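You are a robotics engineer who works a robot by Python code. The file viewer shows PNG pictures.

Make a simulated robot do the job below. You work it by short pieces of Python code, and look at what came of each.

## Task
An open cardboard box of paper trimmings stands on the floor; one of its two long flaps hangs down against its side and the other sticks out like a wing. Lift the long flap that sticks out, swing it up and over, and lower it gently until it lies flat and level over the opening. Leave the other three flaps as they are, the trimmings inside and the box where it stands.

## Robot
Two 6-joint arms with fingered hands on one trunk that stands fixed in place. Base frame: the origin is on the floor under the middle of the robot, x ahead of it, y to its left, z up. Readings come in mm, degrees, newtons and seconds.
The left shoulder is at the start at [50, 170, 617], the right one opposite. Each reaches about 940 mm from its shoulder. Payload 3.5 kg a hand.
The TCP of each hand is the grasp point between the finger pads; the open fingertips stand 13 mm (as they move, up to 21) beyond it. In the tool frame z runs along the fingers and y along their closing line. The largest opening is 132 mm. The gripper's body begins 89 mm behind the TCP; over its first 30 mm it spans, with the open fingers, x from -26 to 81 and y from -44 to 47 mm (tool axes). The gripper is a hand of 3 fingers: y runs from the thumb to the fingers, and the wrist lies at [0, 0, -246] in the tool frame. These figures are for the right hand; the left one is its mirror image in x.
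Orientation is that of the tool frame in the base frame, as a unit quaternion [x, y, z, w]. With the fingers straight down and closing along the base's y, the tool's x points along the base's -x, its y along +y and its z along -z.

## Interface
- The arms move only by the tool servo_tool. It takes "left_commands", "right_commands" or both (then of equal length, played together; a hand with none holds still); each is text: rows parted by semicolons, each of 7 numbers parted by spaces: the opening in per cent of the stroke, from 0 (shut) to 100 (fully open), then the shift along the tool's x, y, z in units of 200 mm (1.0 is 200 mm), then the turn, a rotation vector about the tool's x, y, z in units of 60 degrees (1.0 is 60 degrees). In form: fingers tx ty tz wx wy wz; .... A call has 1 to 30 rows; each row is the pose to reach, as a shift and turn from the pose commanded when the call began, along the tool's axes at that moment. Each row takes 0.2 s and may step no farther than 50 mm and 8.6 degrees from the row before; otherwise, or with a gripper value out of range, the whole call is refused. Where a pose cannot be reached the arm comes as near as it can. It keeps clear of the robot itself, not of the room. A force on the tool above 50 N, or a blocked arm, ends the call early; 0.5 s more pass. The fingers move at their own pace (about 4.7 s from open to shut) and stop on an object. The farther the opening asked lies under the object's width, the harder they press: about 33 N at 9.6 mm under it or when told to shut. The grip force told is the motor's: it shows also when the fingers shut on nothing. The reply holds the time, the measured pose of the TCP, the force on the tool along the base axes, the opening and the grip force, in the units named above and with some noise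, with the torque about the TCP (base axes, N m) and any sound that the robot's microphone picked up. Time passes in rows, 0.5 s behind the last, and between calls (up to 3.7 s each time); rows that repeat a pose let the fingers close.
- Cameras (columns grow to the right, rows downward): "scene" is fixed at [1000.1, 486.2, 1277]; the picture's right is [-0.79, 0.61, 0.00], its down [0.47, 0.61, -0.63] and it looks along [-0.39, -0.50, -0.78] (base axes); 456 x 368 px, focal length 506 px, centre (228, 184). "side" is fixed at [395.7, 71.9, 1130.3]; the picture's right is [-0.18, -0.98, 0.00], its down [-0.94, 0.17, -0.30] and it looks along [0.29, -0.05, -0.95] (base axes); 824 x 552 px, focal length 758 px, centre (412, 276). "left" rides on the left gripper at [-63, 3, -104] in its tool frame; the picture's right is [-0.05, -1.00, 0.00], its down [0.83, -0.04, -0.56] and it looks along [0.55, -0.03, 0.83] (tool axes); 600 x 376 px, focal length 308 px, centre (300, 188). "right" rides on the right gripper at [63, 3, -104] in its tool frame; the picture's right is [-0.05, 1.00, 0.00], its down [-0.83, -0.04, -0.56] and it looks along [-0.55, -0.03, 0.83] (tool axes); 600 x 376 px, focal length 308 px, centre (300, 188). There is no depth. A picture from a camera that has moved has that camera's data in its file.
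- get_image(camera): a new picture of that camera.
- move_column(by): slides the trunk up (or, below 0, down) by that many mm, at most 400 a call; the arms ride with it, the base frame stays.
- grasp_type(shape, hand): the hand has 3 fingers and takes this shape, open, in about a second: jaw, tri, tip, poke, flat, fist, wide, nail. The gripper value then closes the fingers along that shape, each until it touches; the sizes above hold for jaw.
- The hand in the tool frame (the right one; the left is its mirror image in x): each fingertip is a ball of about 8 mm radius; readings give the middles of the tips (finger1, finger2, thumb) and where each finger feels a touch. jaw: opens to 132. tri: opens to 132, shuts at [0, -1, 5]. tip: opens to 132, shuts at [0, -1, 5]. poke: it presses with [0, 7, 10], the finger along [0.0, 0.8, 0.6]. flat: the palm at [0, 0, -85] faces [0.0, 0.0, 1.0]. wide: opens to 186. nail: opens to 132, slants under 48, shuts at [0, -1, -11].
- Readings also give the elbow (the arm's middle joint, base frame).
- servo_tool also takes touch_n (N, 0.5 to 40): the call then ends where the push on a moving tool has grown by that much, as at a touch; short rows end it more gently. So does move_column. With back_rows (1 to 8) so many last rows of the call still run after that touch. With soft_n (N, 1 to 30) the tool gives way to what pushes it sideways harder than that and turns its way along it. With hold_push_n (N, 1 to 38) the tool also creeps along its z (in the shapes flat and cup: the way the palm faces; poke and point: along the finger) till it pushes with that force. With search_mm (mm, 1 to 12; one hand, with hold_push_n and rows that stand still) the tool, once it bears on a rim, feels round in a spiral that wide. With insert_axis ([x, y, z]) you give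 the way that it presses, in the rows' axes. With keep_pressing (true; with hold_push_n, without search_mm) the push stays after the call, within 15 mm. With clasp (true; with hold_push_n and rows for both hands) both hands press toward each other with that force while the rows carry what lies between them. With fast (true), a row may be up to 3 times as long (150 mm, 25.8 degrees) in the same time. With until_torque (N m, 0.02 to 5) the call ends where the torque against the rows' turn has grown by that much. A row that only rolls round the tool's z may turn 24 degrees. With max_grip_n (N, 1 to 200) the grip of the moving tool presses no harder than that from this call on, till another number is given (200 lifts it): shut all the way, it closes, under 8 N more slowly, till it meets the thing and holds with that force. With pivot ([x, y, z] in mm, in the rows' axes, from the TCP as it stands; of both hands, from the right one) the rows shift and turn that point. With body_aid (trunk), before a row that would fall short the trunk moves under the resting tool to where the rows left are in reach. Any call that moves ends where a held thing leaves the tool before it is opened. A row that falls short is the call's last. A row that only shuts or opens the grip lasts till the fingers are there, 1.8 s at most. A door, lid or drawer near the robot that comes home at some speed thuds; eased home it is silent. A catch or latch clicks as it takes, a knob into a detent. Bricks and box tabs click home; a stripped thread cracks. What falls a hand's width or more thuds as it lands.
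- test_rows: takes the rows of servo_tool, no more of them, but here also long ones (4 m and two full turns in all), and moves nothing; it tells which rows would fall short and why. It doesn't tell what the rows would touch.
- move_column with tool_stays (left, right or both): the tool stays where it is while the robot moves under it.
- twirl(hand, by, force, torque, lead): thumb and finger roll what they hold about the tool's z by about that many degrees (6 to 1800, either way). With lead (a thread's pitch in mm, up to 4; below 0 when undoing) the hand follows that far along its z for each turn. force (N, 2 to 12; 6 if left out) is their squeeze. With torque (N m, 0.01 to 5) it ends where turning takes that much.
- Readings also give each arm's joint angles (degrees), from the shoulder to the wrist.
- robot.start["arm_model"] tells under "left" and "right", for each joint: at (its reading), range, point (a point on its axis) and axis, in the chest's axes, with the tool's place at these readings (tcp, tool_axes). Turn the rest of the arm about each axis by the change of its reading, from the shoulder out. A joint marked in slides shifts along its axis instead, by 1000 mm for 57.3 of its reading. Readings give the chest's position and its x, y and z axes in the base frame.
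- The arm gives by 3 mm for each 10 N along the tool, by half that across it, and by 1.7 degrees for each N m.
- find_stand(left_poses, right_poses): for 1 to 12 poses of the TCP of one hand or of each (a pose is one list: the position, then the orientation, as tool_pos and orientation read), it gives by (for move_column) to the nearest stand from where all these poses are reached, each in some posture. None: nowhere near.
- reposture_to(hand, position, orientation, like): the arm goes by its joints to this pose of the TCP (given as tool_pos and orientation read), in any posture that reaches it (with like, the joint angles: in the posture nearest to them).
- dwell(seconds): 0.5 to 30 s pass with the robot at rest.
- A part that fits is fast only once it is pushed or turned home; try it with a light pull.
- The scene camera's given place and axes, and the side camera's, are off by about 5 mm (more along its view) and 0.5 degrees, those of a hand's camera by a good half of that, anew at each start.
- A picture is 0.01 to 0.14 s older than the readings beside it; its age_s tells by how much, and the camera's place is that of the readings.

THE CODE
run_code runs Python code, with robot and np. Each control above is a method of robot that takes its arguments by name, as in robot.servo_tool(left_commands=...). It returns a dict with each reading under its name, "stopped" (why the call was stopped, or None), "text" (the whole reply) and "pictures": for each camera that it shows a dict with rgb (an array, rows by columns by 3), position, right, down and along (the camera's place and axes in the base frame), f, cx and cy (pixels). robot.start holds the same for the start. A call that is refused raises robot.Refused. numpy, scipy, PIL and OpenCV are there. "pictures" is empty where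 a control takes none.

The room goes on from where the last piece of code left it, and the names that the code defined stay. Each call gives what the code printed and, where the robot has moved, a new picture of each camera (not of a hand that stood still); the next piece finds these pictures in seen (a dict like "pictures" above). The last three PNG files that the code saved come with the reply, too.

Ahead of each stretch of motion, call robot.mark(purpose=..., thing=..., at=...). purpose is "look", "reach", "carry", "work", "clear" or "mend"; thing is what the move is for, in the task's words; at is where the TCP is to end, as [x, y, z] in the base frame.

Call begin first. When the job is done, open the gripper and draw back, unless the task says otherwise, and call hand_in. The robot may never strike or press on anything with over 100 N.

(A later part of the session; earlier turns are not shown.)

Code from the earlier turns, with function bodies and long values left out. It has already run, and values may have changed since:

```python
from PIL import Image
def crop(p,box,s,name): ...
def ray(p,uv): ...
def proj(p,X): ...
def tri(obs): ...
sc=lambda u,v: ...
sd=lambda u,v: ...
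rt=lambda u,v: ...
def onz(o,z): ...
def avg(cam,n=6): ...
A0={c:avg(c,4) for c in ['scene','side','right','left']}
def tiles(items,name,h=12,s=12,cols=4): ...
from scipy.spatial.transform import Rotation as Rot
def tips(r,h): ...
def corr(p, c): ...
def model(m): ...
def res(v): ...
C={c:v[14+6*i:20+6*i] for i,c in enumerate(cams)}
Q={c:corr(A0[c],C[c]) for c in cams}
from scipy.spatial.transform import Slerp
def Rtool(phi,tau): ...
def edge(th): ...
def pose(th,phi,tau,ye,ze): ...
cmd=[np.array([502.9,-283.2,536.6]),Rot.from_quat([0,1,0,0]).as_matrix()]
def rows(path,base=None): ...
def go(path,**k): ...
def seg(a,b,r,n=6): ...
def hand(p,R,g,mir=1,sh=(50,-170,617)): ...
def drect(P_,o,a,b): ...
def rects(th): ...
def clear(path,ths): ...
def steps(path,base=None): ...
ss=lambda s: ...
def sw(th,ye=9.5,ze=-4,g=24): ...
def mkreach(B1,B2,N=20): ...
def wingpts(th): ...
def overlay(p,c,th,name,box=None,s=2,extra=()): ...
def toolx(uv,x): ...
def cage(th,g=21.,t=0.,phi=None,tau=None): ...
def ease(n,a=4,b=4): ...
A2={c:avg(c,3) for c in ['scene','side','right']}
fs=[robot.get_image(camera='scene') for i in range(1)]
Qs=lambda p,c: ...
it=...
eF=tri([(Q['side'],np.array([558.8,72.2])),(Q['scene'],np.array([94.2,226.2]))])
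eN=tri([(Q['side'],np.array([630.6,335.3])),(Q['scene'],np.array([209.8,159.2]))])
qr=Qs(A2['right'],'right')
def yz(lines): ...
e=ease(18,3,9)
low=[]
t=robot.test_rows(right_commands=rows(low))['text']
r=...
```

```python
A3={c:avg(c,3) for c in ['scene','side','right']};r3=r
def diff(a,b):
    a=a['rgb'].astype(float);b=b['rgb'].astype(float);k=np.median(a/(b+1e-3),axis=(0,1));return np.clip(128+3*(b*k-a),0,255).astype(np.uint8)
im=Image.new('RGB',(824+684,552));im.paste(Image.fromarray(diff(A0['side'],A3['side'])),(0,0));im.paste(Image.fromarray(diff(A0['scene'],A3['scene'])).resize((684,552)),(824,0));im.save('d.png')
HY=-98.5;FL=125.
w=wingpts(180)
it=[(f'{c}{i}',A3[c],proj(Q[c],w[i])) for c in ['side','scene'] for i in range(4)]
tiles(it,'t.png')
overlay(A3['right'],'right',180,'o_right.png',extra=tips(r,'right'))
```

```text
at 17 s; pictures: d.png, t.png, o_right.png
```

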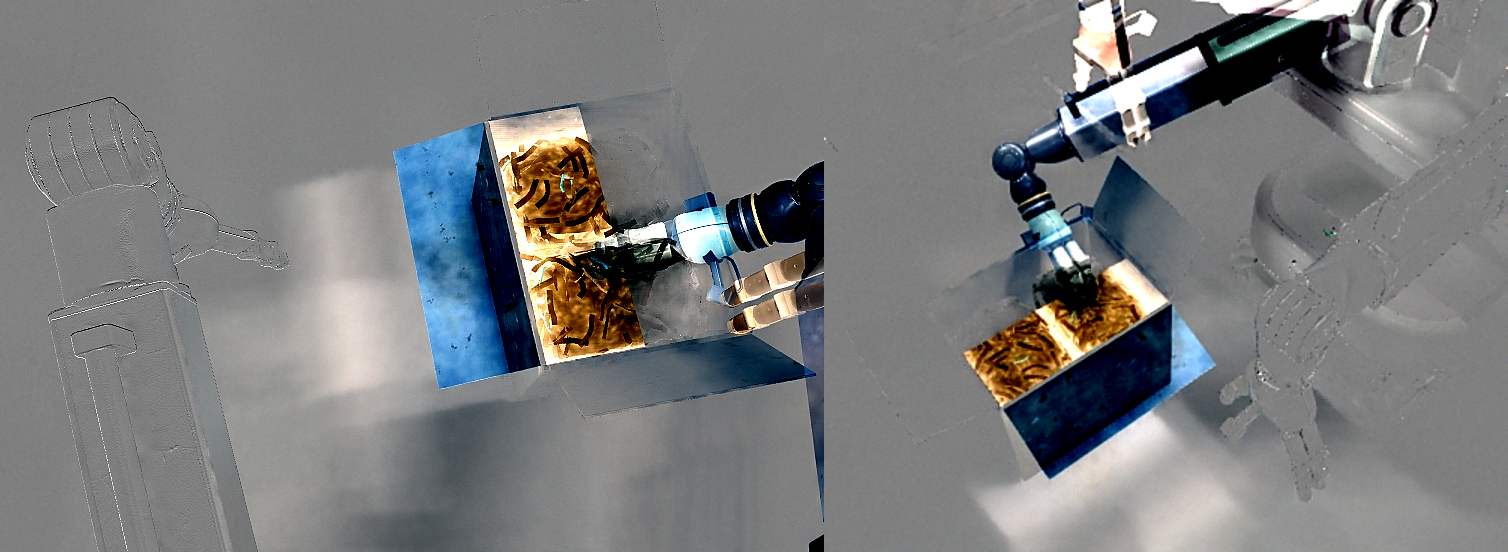

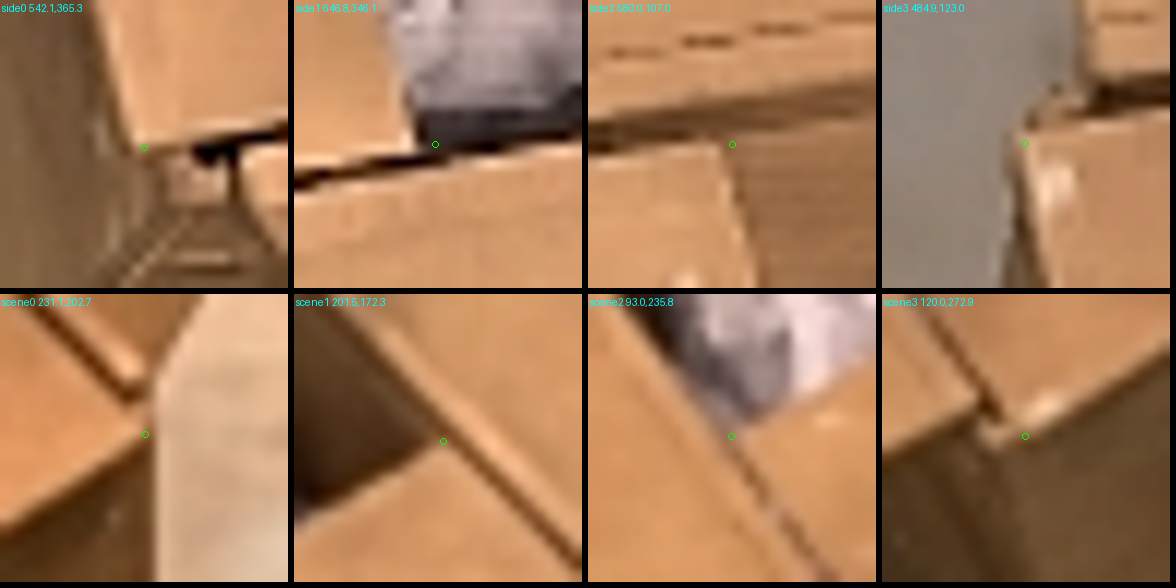

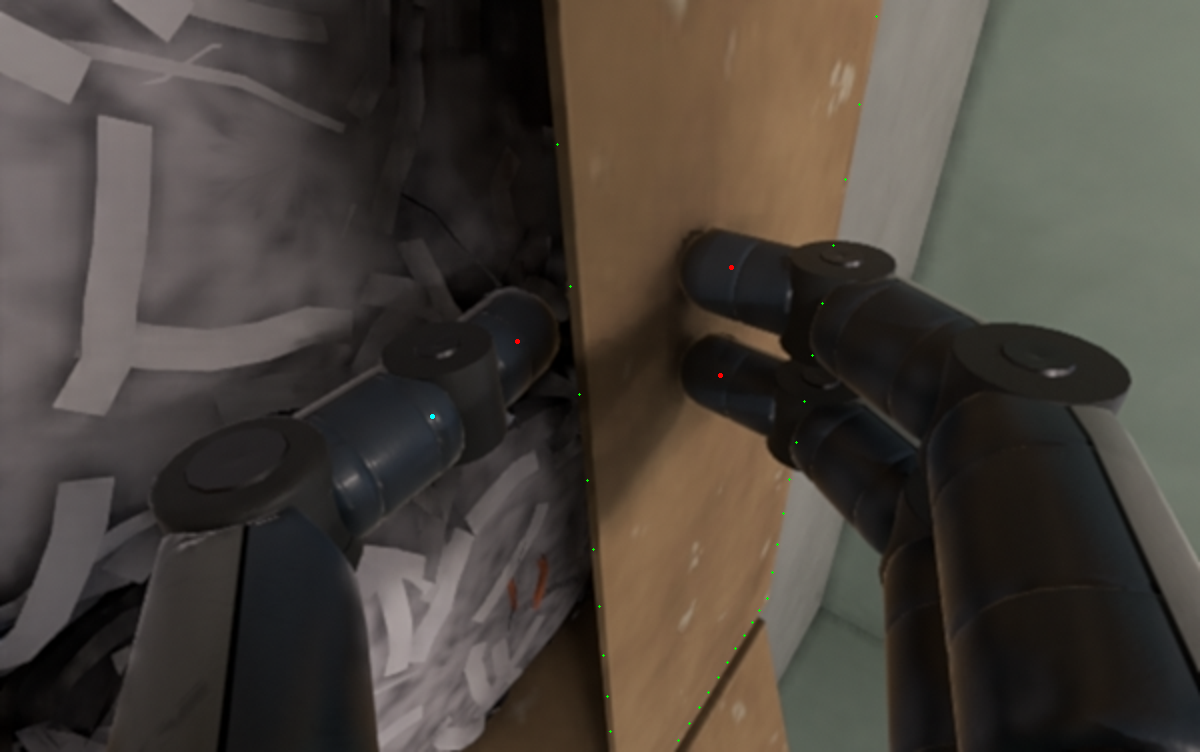

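```python
qr=Qs(A3['right'],'right')
print('edge top',yz([(Q['side'],(645.2,346.4),1),(Q['side'],(579,106.8),1),(Q['scene'],(201.5,172.1),.6),(Q['scene'],(93,235.5),.6),(qr,(278.3,0),1),(qr,(306.5,375),1)]))
print('hinge top',yz([(Q['side'],(541.5,365.6),1),(Q['side'],(484.5,122),1),(Q['scene'],(231,202),.6),(Q['scene'],(119.3,272.5),.6),(qr,(440,0),1),(qr,(388,270),1)]))
p0,R0=cmd[0].copy(),cmd[1].copy()
out=[(p0+np.array([0,-36,17.])*s,R0,g) for s,g in zip(ease(7,2,2),[28,32,36,38,38,38,38])]
robot.mark(purpose='clear',thing='the long flap',at=np.round(out[-1][0]).tolist())
r=go(out);print(tips(r,'right'))
```

```text
edge top (array([-222.37643467,  261.6355572 ]), array([-0.8, -0.2,  1.1,  1.3, -0.4,  0.7]))
hinge top (array([-98.65991361, 261.07904236]), array([-0.8, -0.3,  1.6,  1.5, -0.4,  0.8]))
clock: 19.2
left_tool_pos: [646.7, 237.1, 442.1]
left_orientation: [0.0, 1.0, 0.0, -0.001]
left_ft_force: [0.8, -0.7, 0.0]
left_moment: [0.03, 0.0, 0.03]
left_opening: 132.1
left_grasp_force: 0.0
left_shape: jaw
left_fingertips: [[-12.2, 74.0, 5.1], [12.6, 74.9, 4.7], [0.1, -74.9, 3.8]]
left_joint angles: [6.4, 96.9, 0.0, 10.6, 0.0, -97.0, 83.6]
left_elbow: [547.1, 227.5, 676.3]
right_tool_pos: [634.5, -242.9, 274.8]
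right_orientation: [0.012, 0.899, 0.437, 0.024]
right_ft_force: [0.1, 0.1, 0.4]
right_moment: [0.0, 0.02, 0.01]
right_opening: 36.2
right_grasp_force: 0.1
right_shape: jaw
right_fingertips: [[11.7, 26.9, 5.8], [-12.1, 27.5, 5.7], [0.1, -27.4, 4.4]]
right_joint angles: [24.9, 73.2, 0.0, 13.6, 47.5, -95.3, -118.6]
right_elbow: [535.4, -393.1, 456.1]
right joints allow a turn about the tool's z of: [290.0, -50.0]
trunk travel left (down, up): [-102.0, 608.0]
chest position: [0.6, -0.8, 616.7]
chest axes: [[1.0, 0.0, -0.0003], [0.0, 1.0, 0.0002], [0.0003, -0.0002, 1.0]]
cmd [ 633.8 -241.9  275.5] [0.011 0.898 0.438 0.024]
[[ 623.14413786 -221.23072638  291.99380632]
 [ 646.90485753 -221.95145986  293.30481493]
 [ 634.61974417 -256.36655972  250.5354697 ]]
at 19 s; pictures: scene, right, side
```

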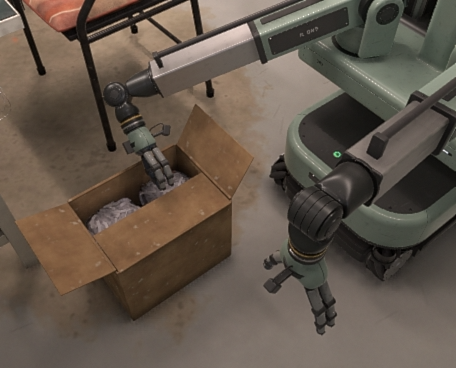

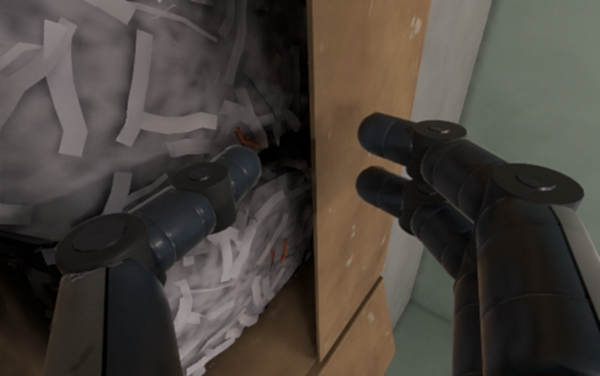

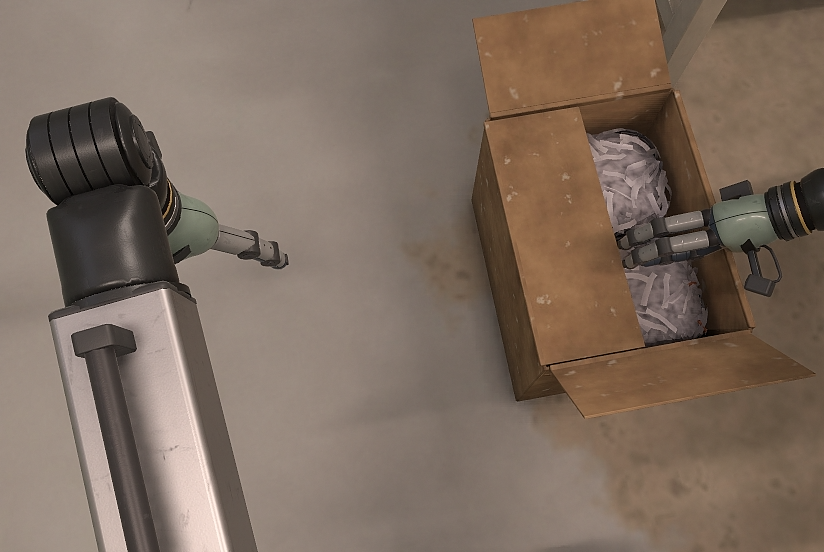

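```python
A4={c:avg(c,3) for c in ['scene','side','right']}
it=[(f'{c}{i}',A[c],proj(Q[c],w[i])) for A in (A3,A4) for c in ['side','scene'] for i in (1,2)]
tiles(it,'t.png')
FL=124.
overlay(A4['right'],'right',180,'o_right.png')
```

```text
at 19 s; pictures: t.png, o_right.png
```

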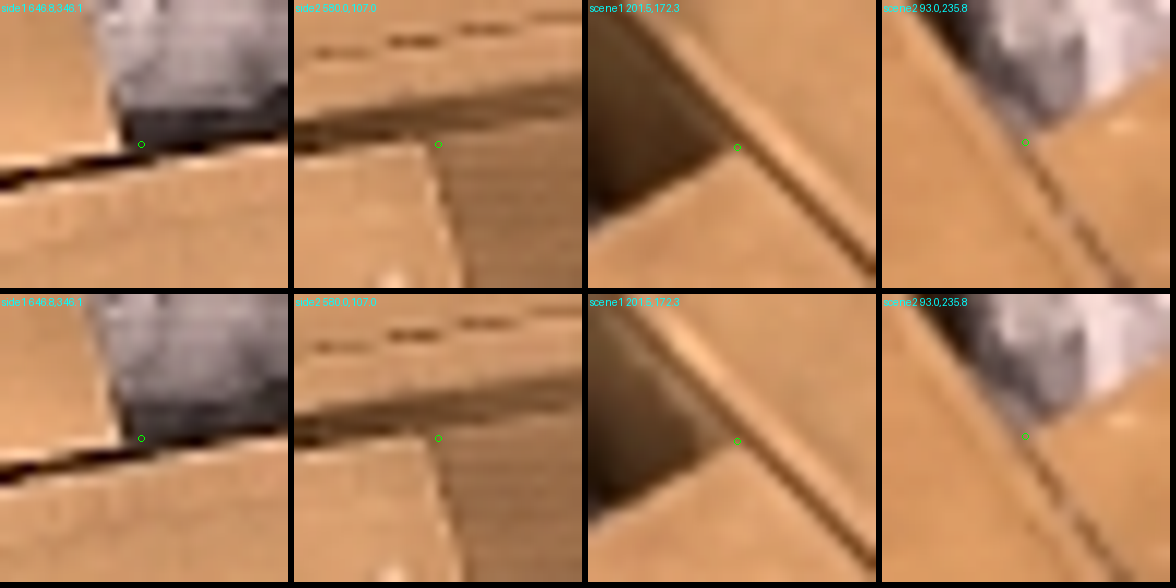

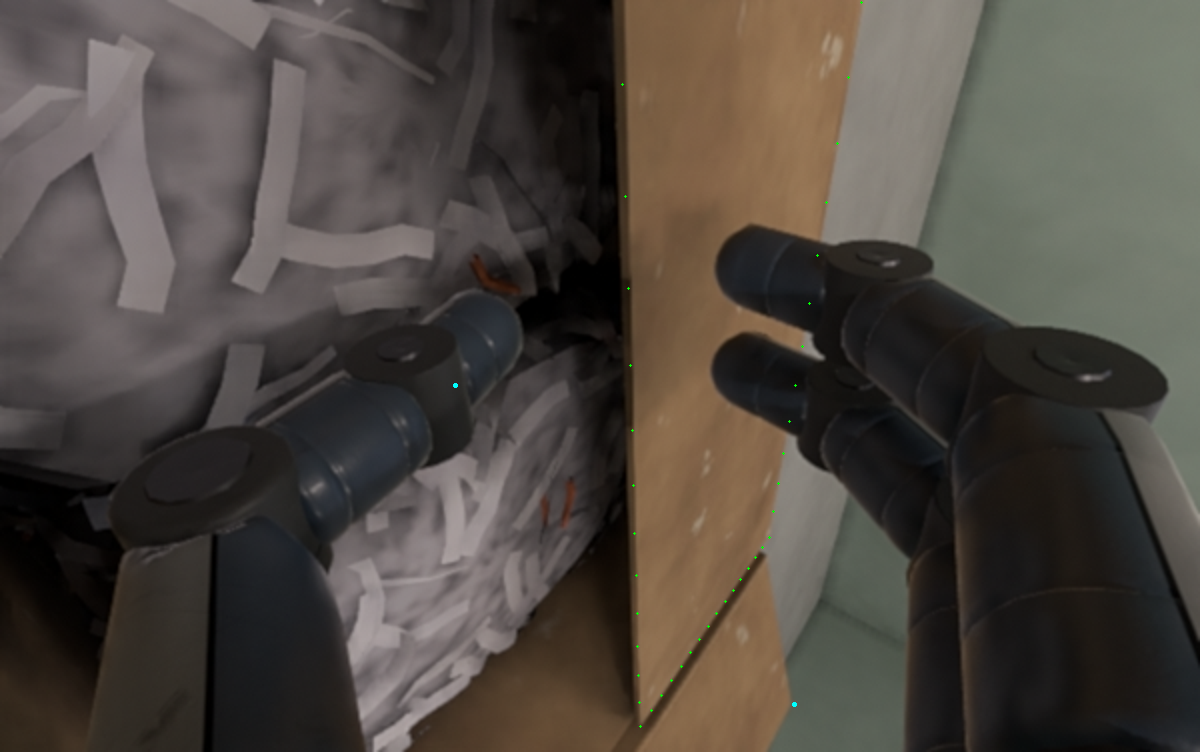

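```python
p0,R0=cmd[0].copy(),cmd[1].copy()
p1=np.array([625,-280,450.]);sl2=Slerp([0,1],Rot.from_matrix([R0,Rtool(115,3)]))
N=16;up=[(p0+(p1-p0)*s,sl2(min(s,1)).as_matrix(),float(np.clip(38+94*(i-1)/(N-2),38,132))) for i,s in enumerate(ease(N,3,5))]
print(steps(up),clear(up,[180]*N))
t=robot.test_rows(right_commands=rows(up))['text'];print(t)
if t.startswith('every row'):
    robot.mark(purpose='clear',thing='the long flap',at=p1.tolist())
    r=go(up)
    A5={c:avg(c,3) for c in ['scene','side','right']}
    im=Image.new('RGB',(824+684,552));im.paste(Image.fromarray(diff(A0['side'],A5['side'])),(0,0));im.paste(Image.fromarray(diff(A0['scene'],A5['scene'])).resize((684,552)),(824,0));im.save('d.png')
    tiles([(f'{c}{i}',A[c],proj(Q[c],w[i])) for A in (A3,A5) for c in ['side','scene'] for i in (1,2)],'t.png')
    overlay(A5['right'],'right',180,'o_right.png')
```

```text
(np.float64(14.904757329825857), np.float64(2.250000000000008)) {'wing-fing': (20.5, 'fing', 0), 'near': (51.7, 'cam', 0), 'far': (191.1, 'body', 0), 'wallR': (31.9, 'prox', 0), 'wallL': (108.2, 'fing', 0), 'wallN': (63.2, 'cam', 0), 'trim': (27.9, 'thumb', 0), 'left': (288.6, 'arm', 15), 'wing-thumb': (19.1, 'thumb', 0), 'wing-prox': (36.7, 'prox', 0), 'wing-body': (97.5, 'body', 0), 'wing-cam': (101.2, 'cam', 0), 'wing-arm': (205.4, 'arm', 0)}
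every row is in reach
right fingertips at the last pose, as now bent (base frame): [[613.0, -253.0, 455.0], [637.0, -253.0, 456.0], [625.0, -304.0, 434.0]]
clock: 22.8
left_tool_pos: [646.7, 237.2, 442.1]
left_orientation: [0.0, 1.0, 0.0, -0.001]
left_ft_force: [-0.3, 0.2, -0.5]
left_moment: [0.01, 0.02, 0.0]
left_opening: 132.1
left_grasp_force: 0.0
left_shape: jaw
left_fingertips: [[-12.2, 74.0, 5.1], [12.6, 74.9, 4.7], [0.1, -74.9, 3.8]]
left_joint angles: [6.4, 96.9, 0.0, 10.6, 0.0, -97.0, 83.6]
left_elbow: [549.6, 222.7, 677.2]
right_tool_pos: [624.1, -280.0, 450.4]
right_orientation: [0.006, 0.975, 0.219, 0.026]
right_ft_force: [-0.1, 0.0, 0.2]
right_moment: [0.02, 0.01, 0.01]
right_opening: 131.7
right_grasp_force: 0.0
right_shape: jaw
right_fingertips: [[11.6, 73.2, 5.1], [-11.5, 74.2, 5.0], [-0.6, -76.3, 3.5]]
right_joint angles: [20.9, 95.3, 0.0, 10.5, 25.1, -100.7, -106.8]
right_elbow: [516.4, -347.4, 666.2]
right joints allow a turn about the tool's z of: [270.0, -60.0]
trunk travel left (down, up): [-102.0, 608.0]
chest position: [0.6, -0.8, 616.7]
chest axes: [[1.0, 0.0, -0.0003], [0.0, 1.0, 0.0001], [0.0003, -0.0001, 1.0]]
cmd [ 625. -280.  450.] [0.006 0.976 0.216 0.026]
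at 23 s; pictures: scene, right, side, d.png, t.png, o_right.png
```

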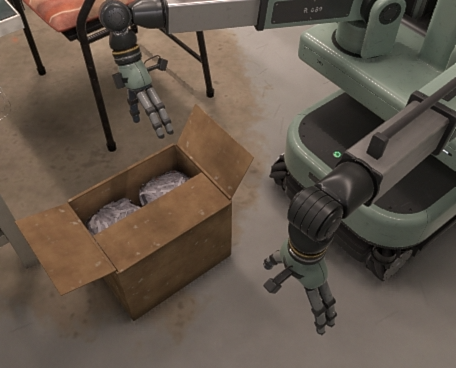

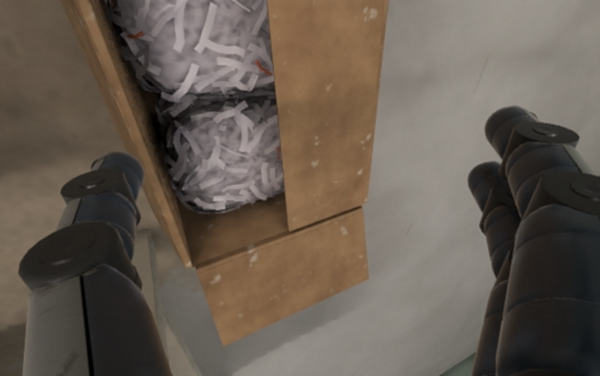

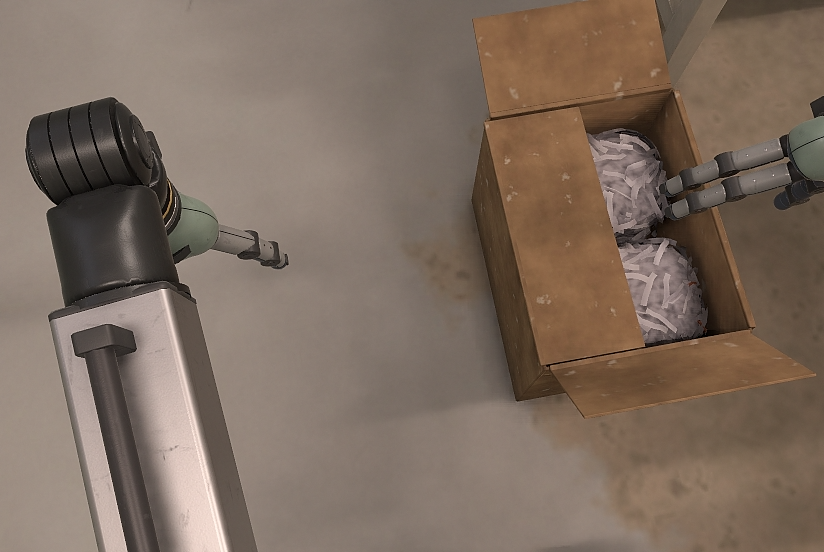

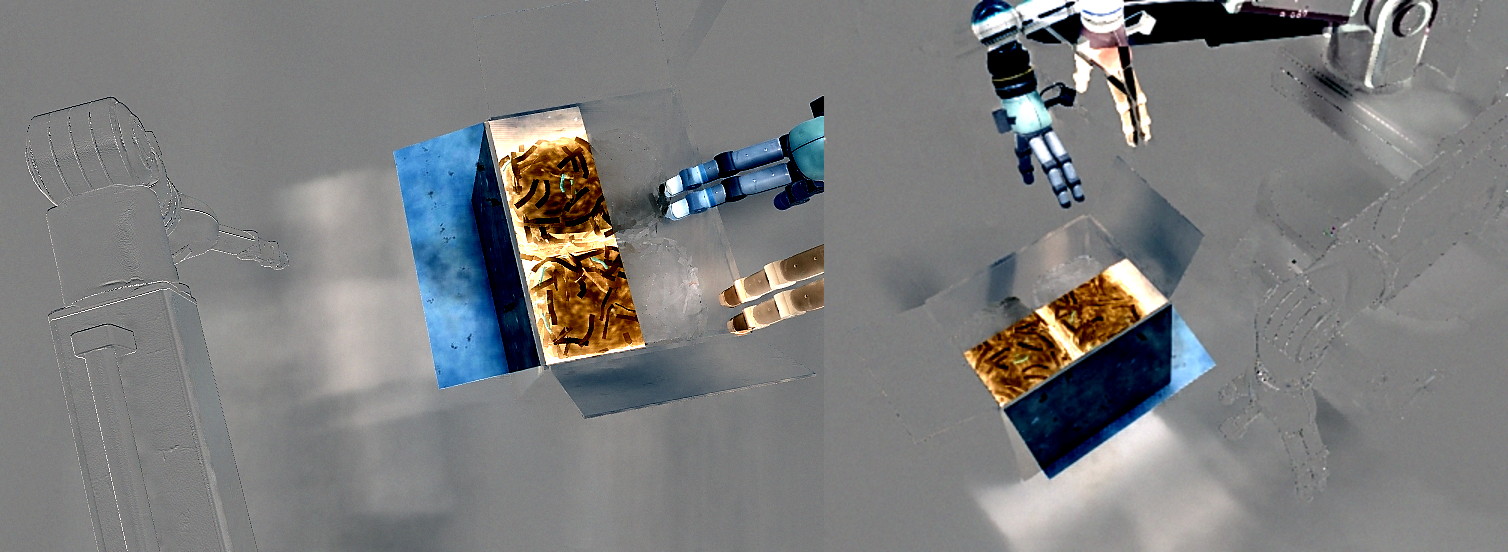

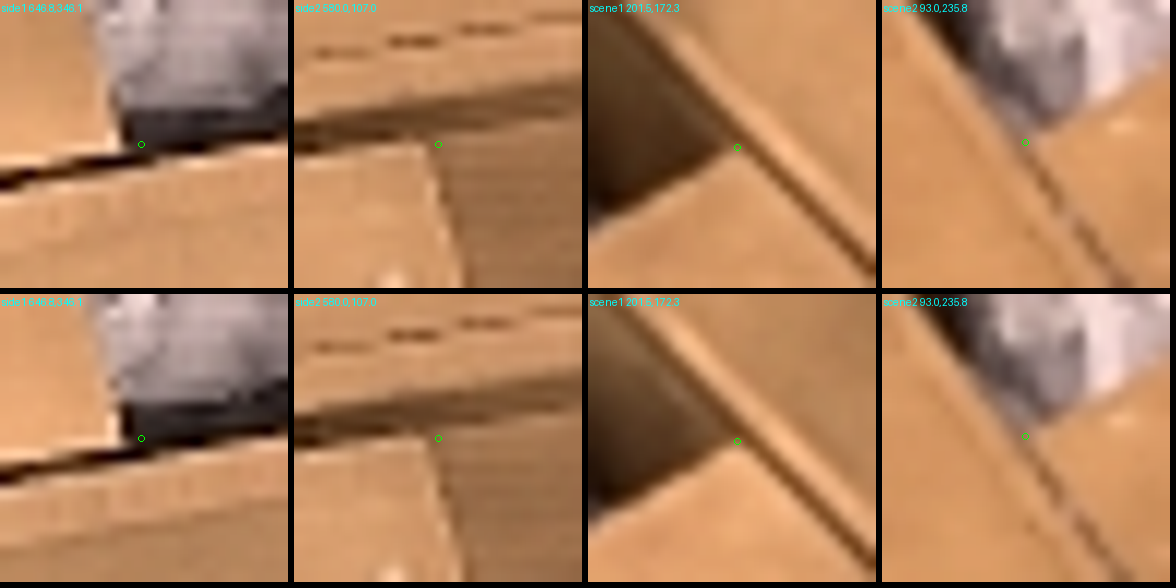

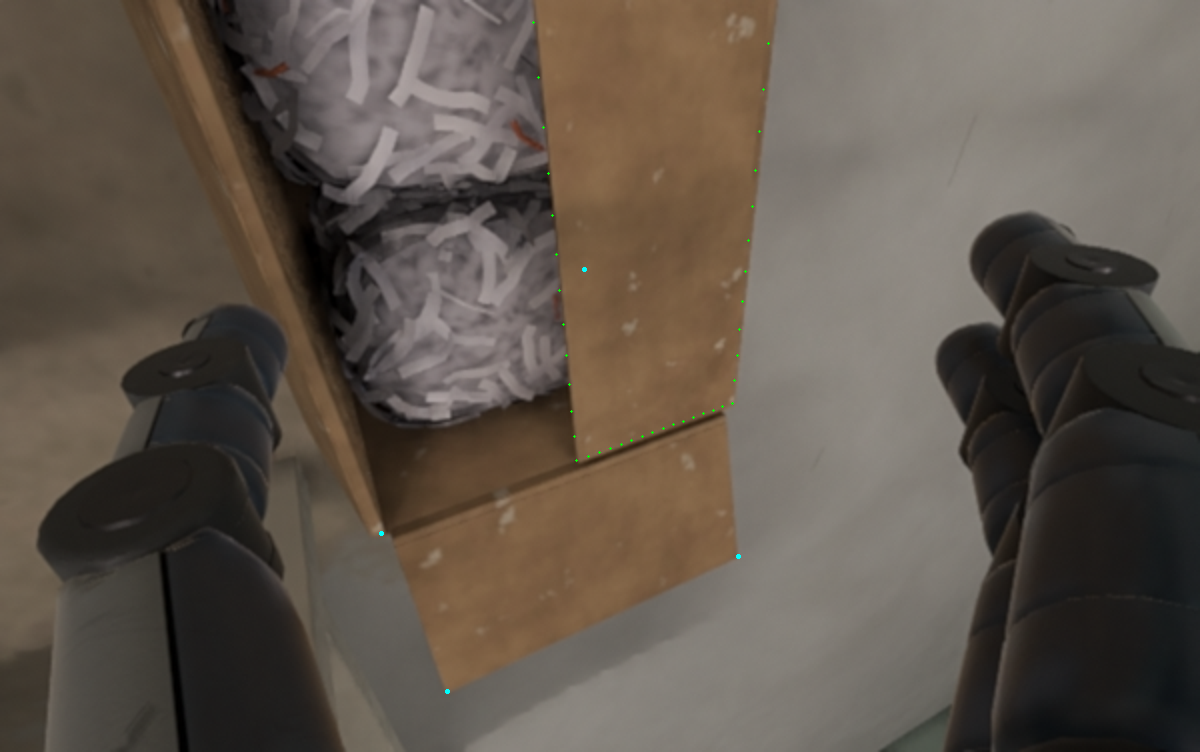

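Request:
hand_in()

```text
Handed in.
```

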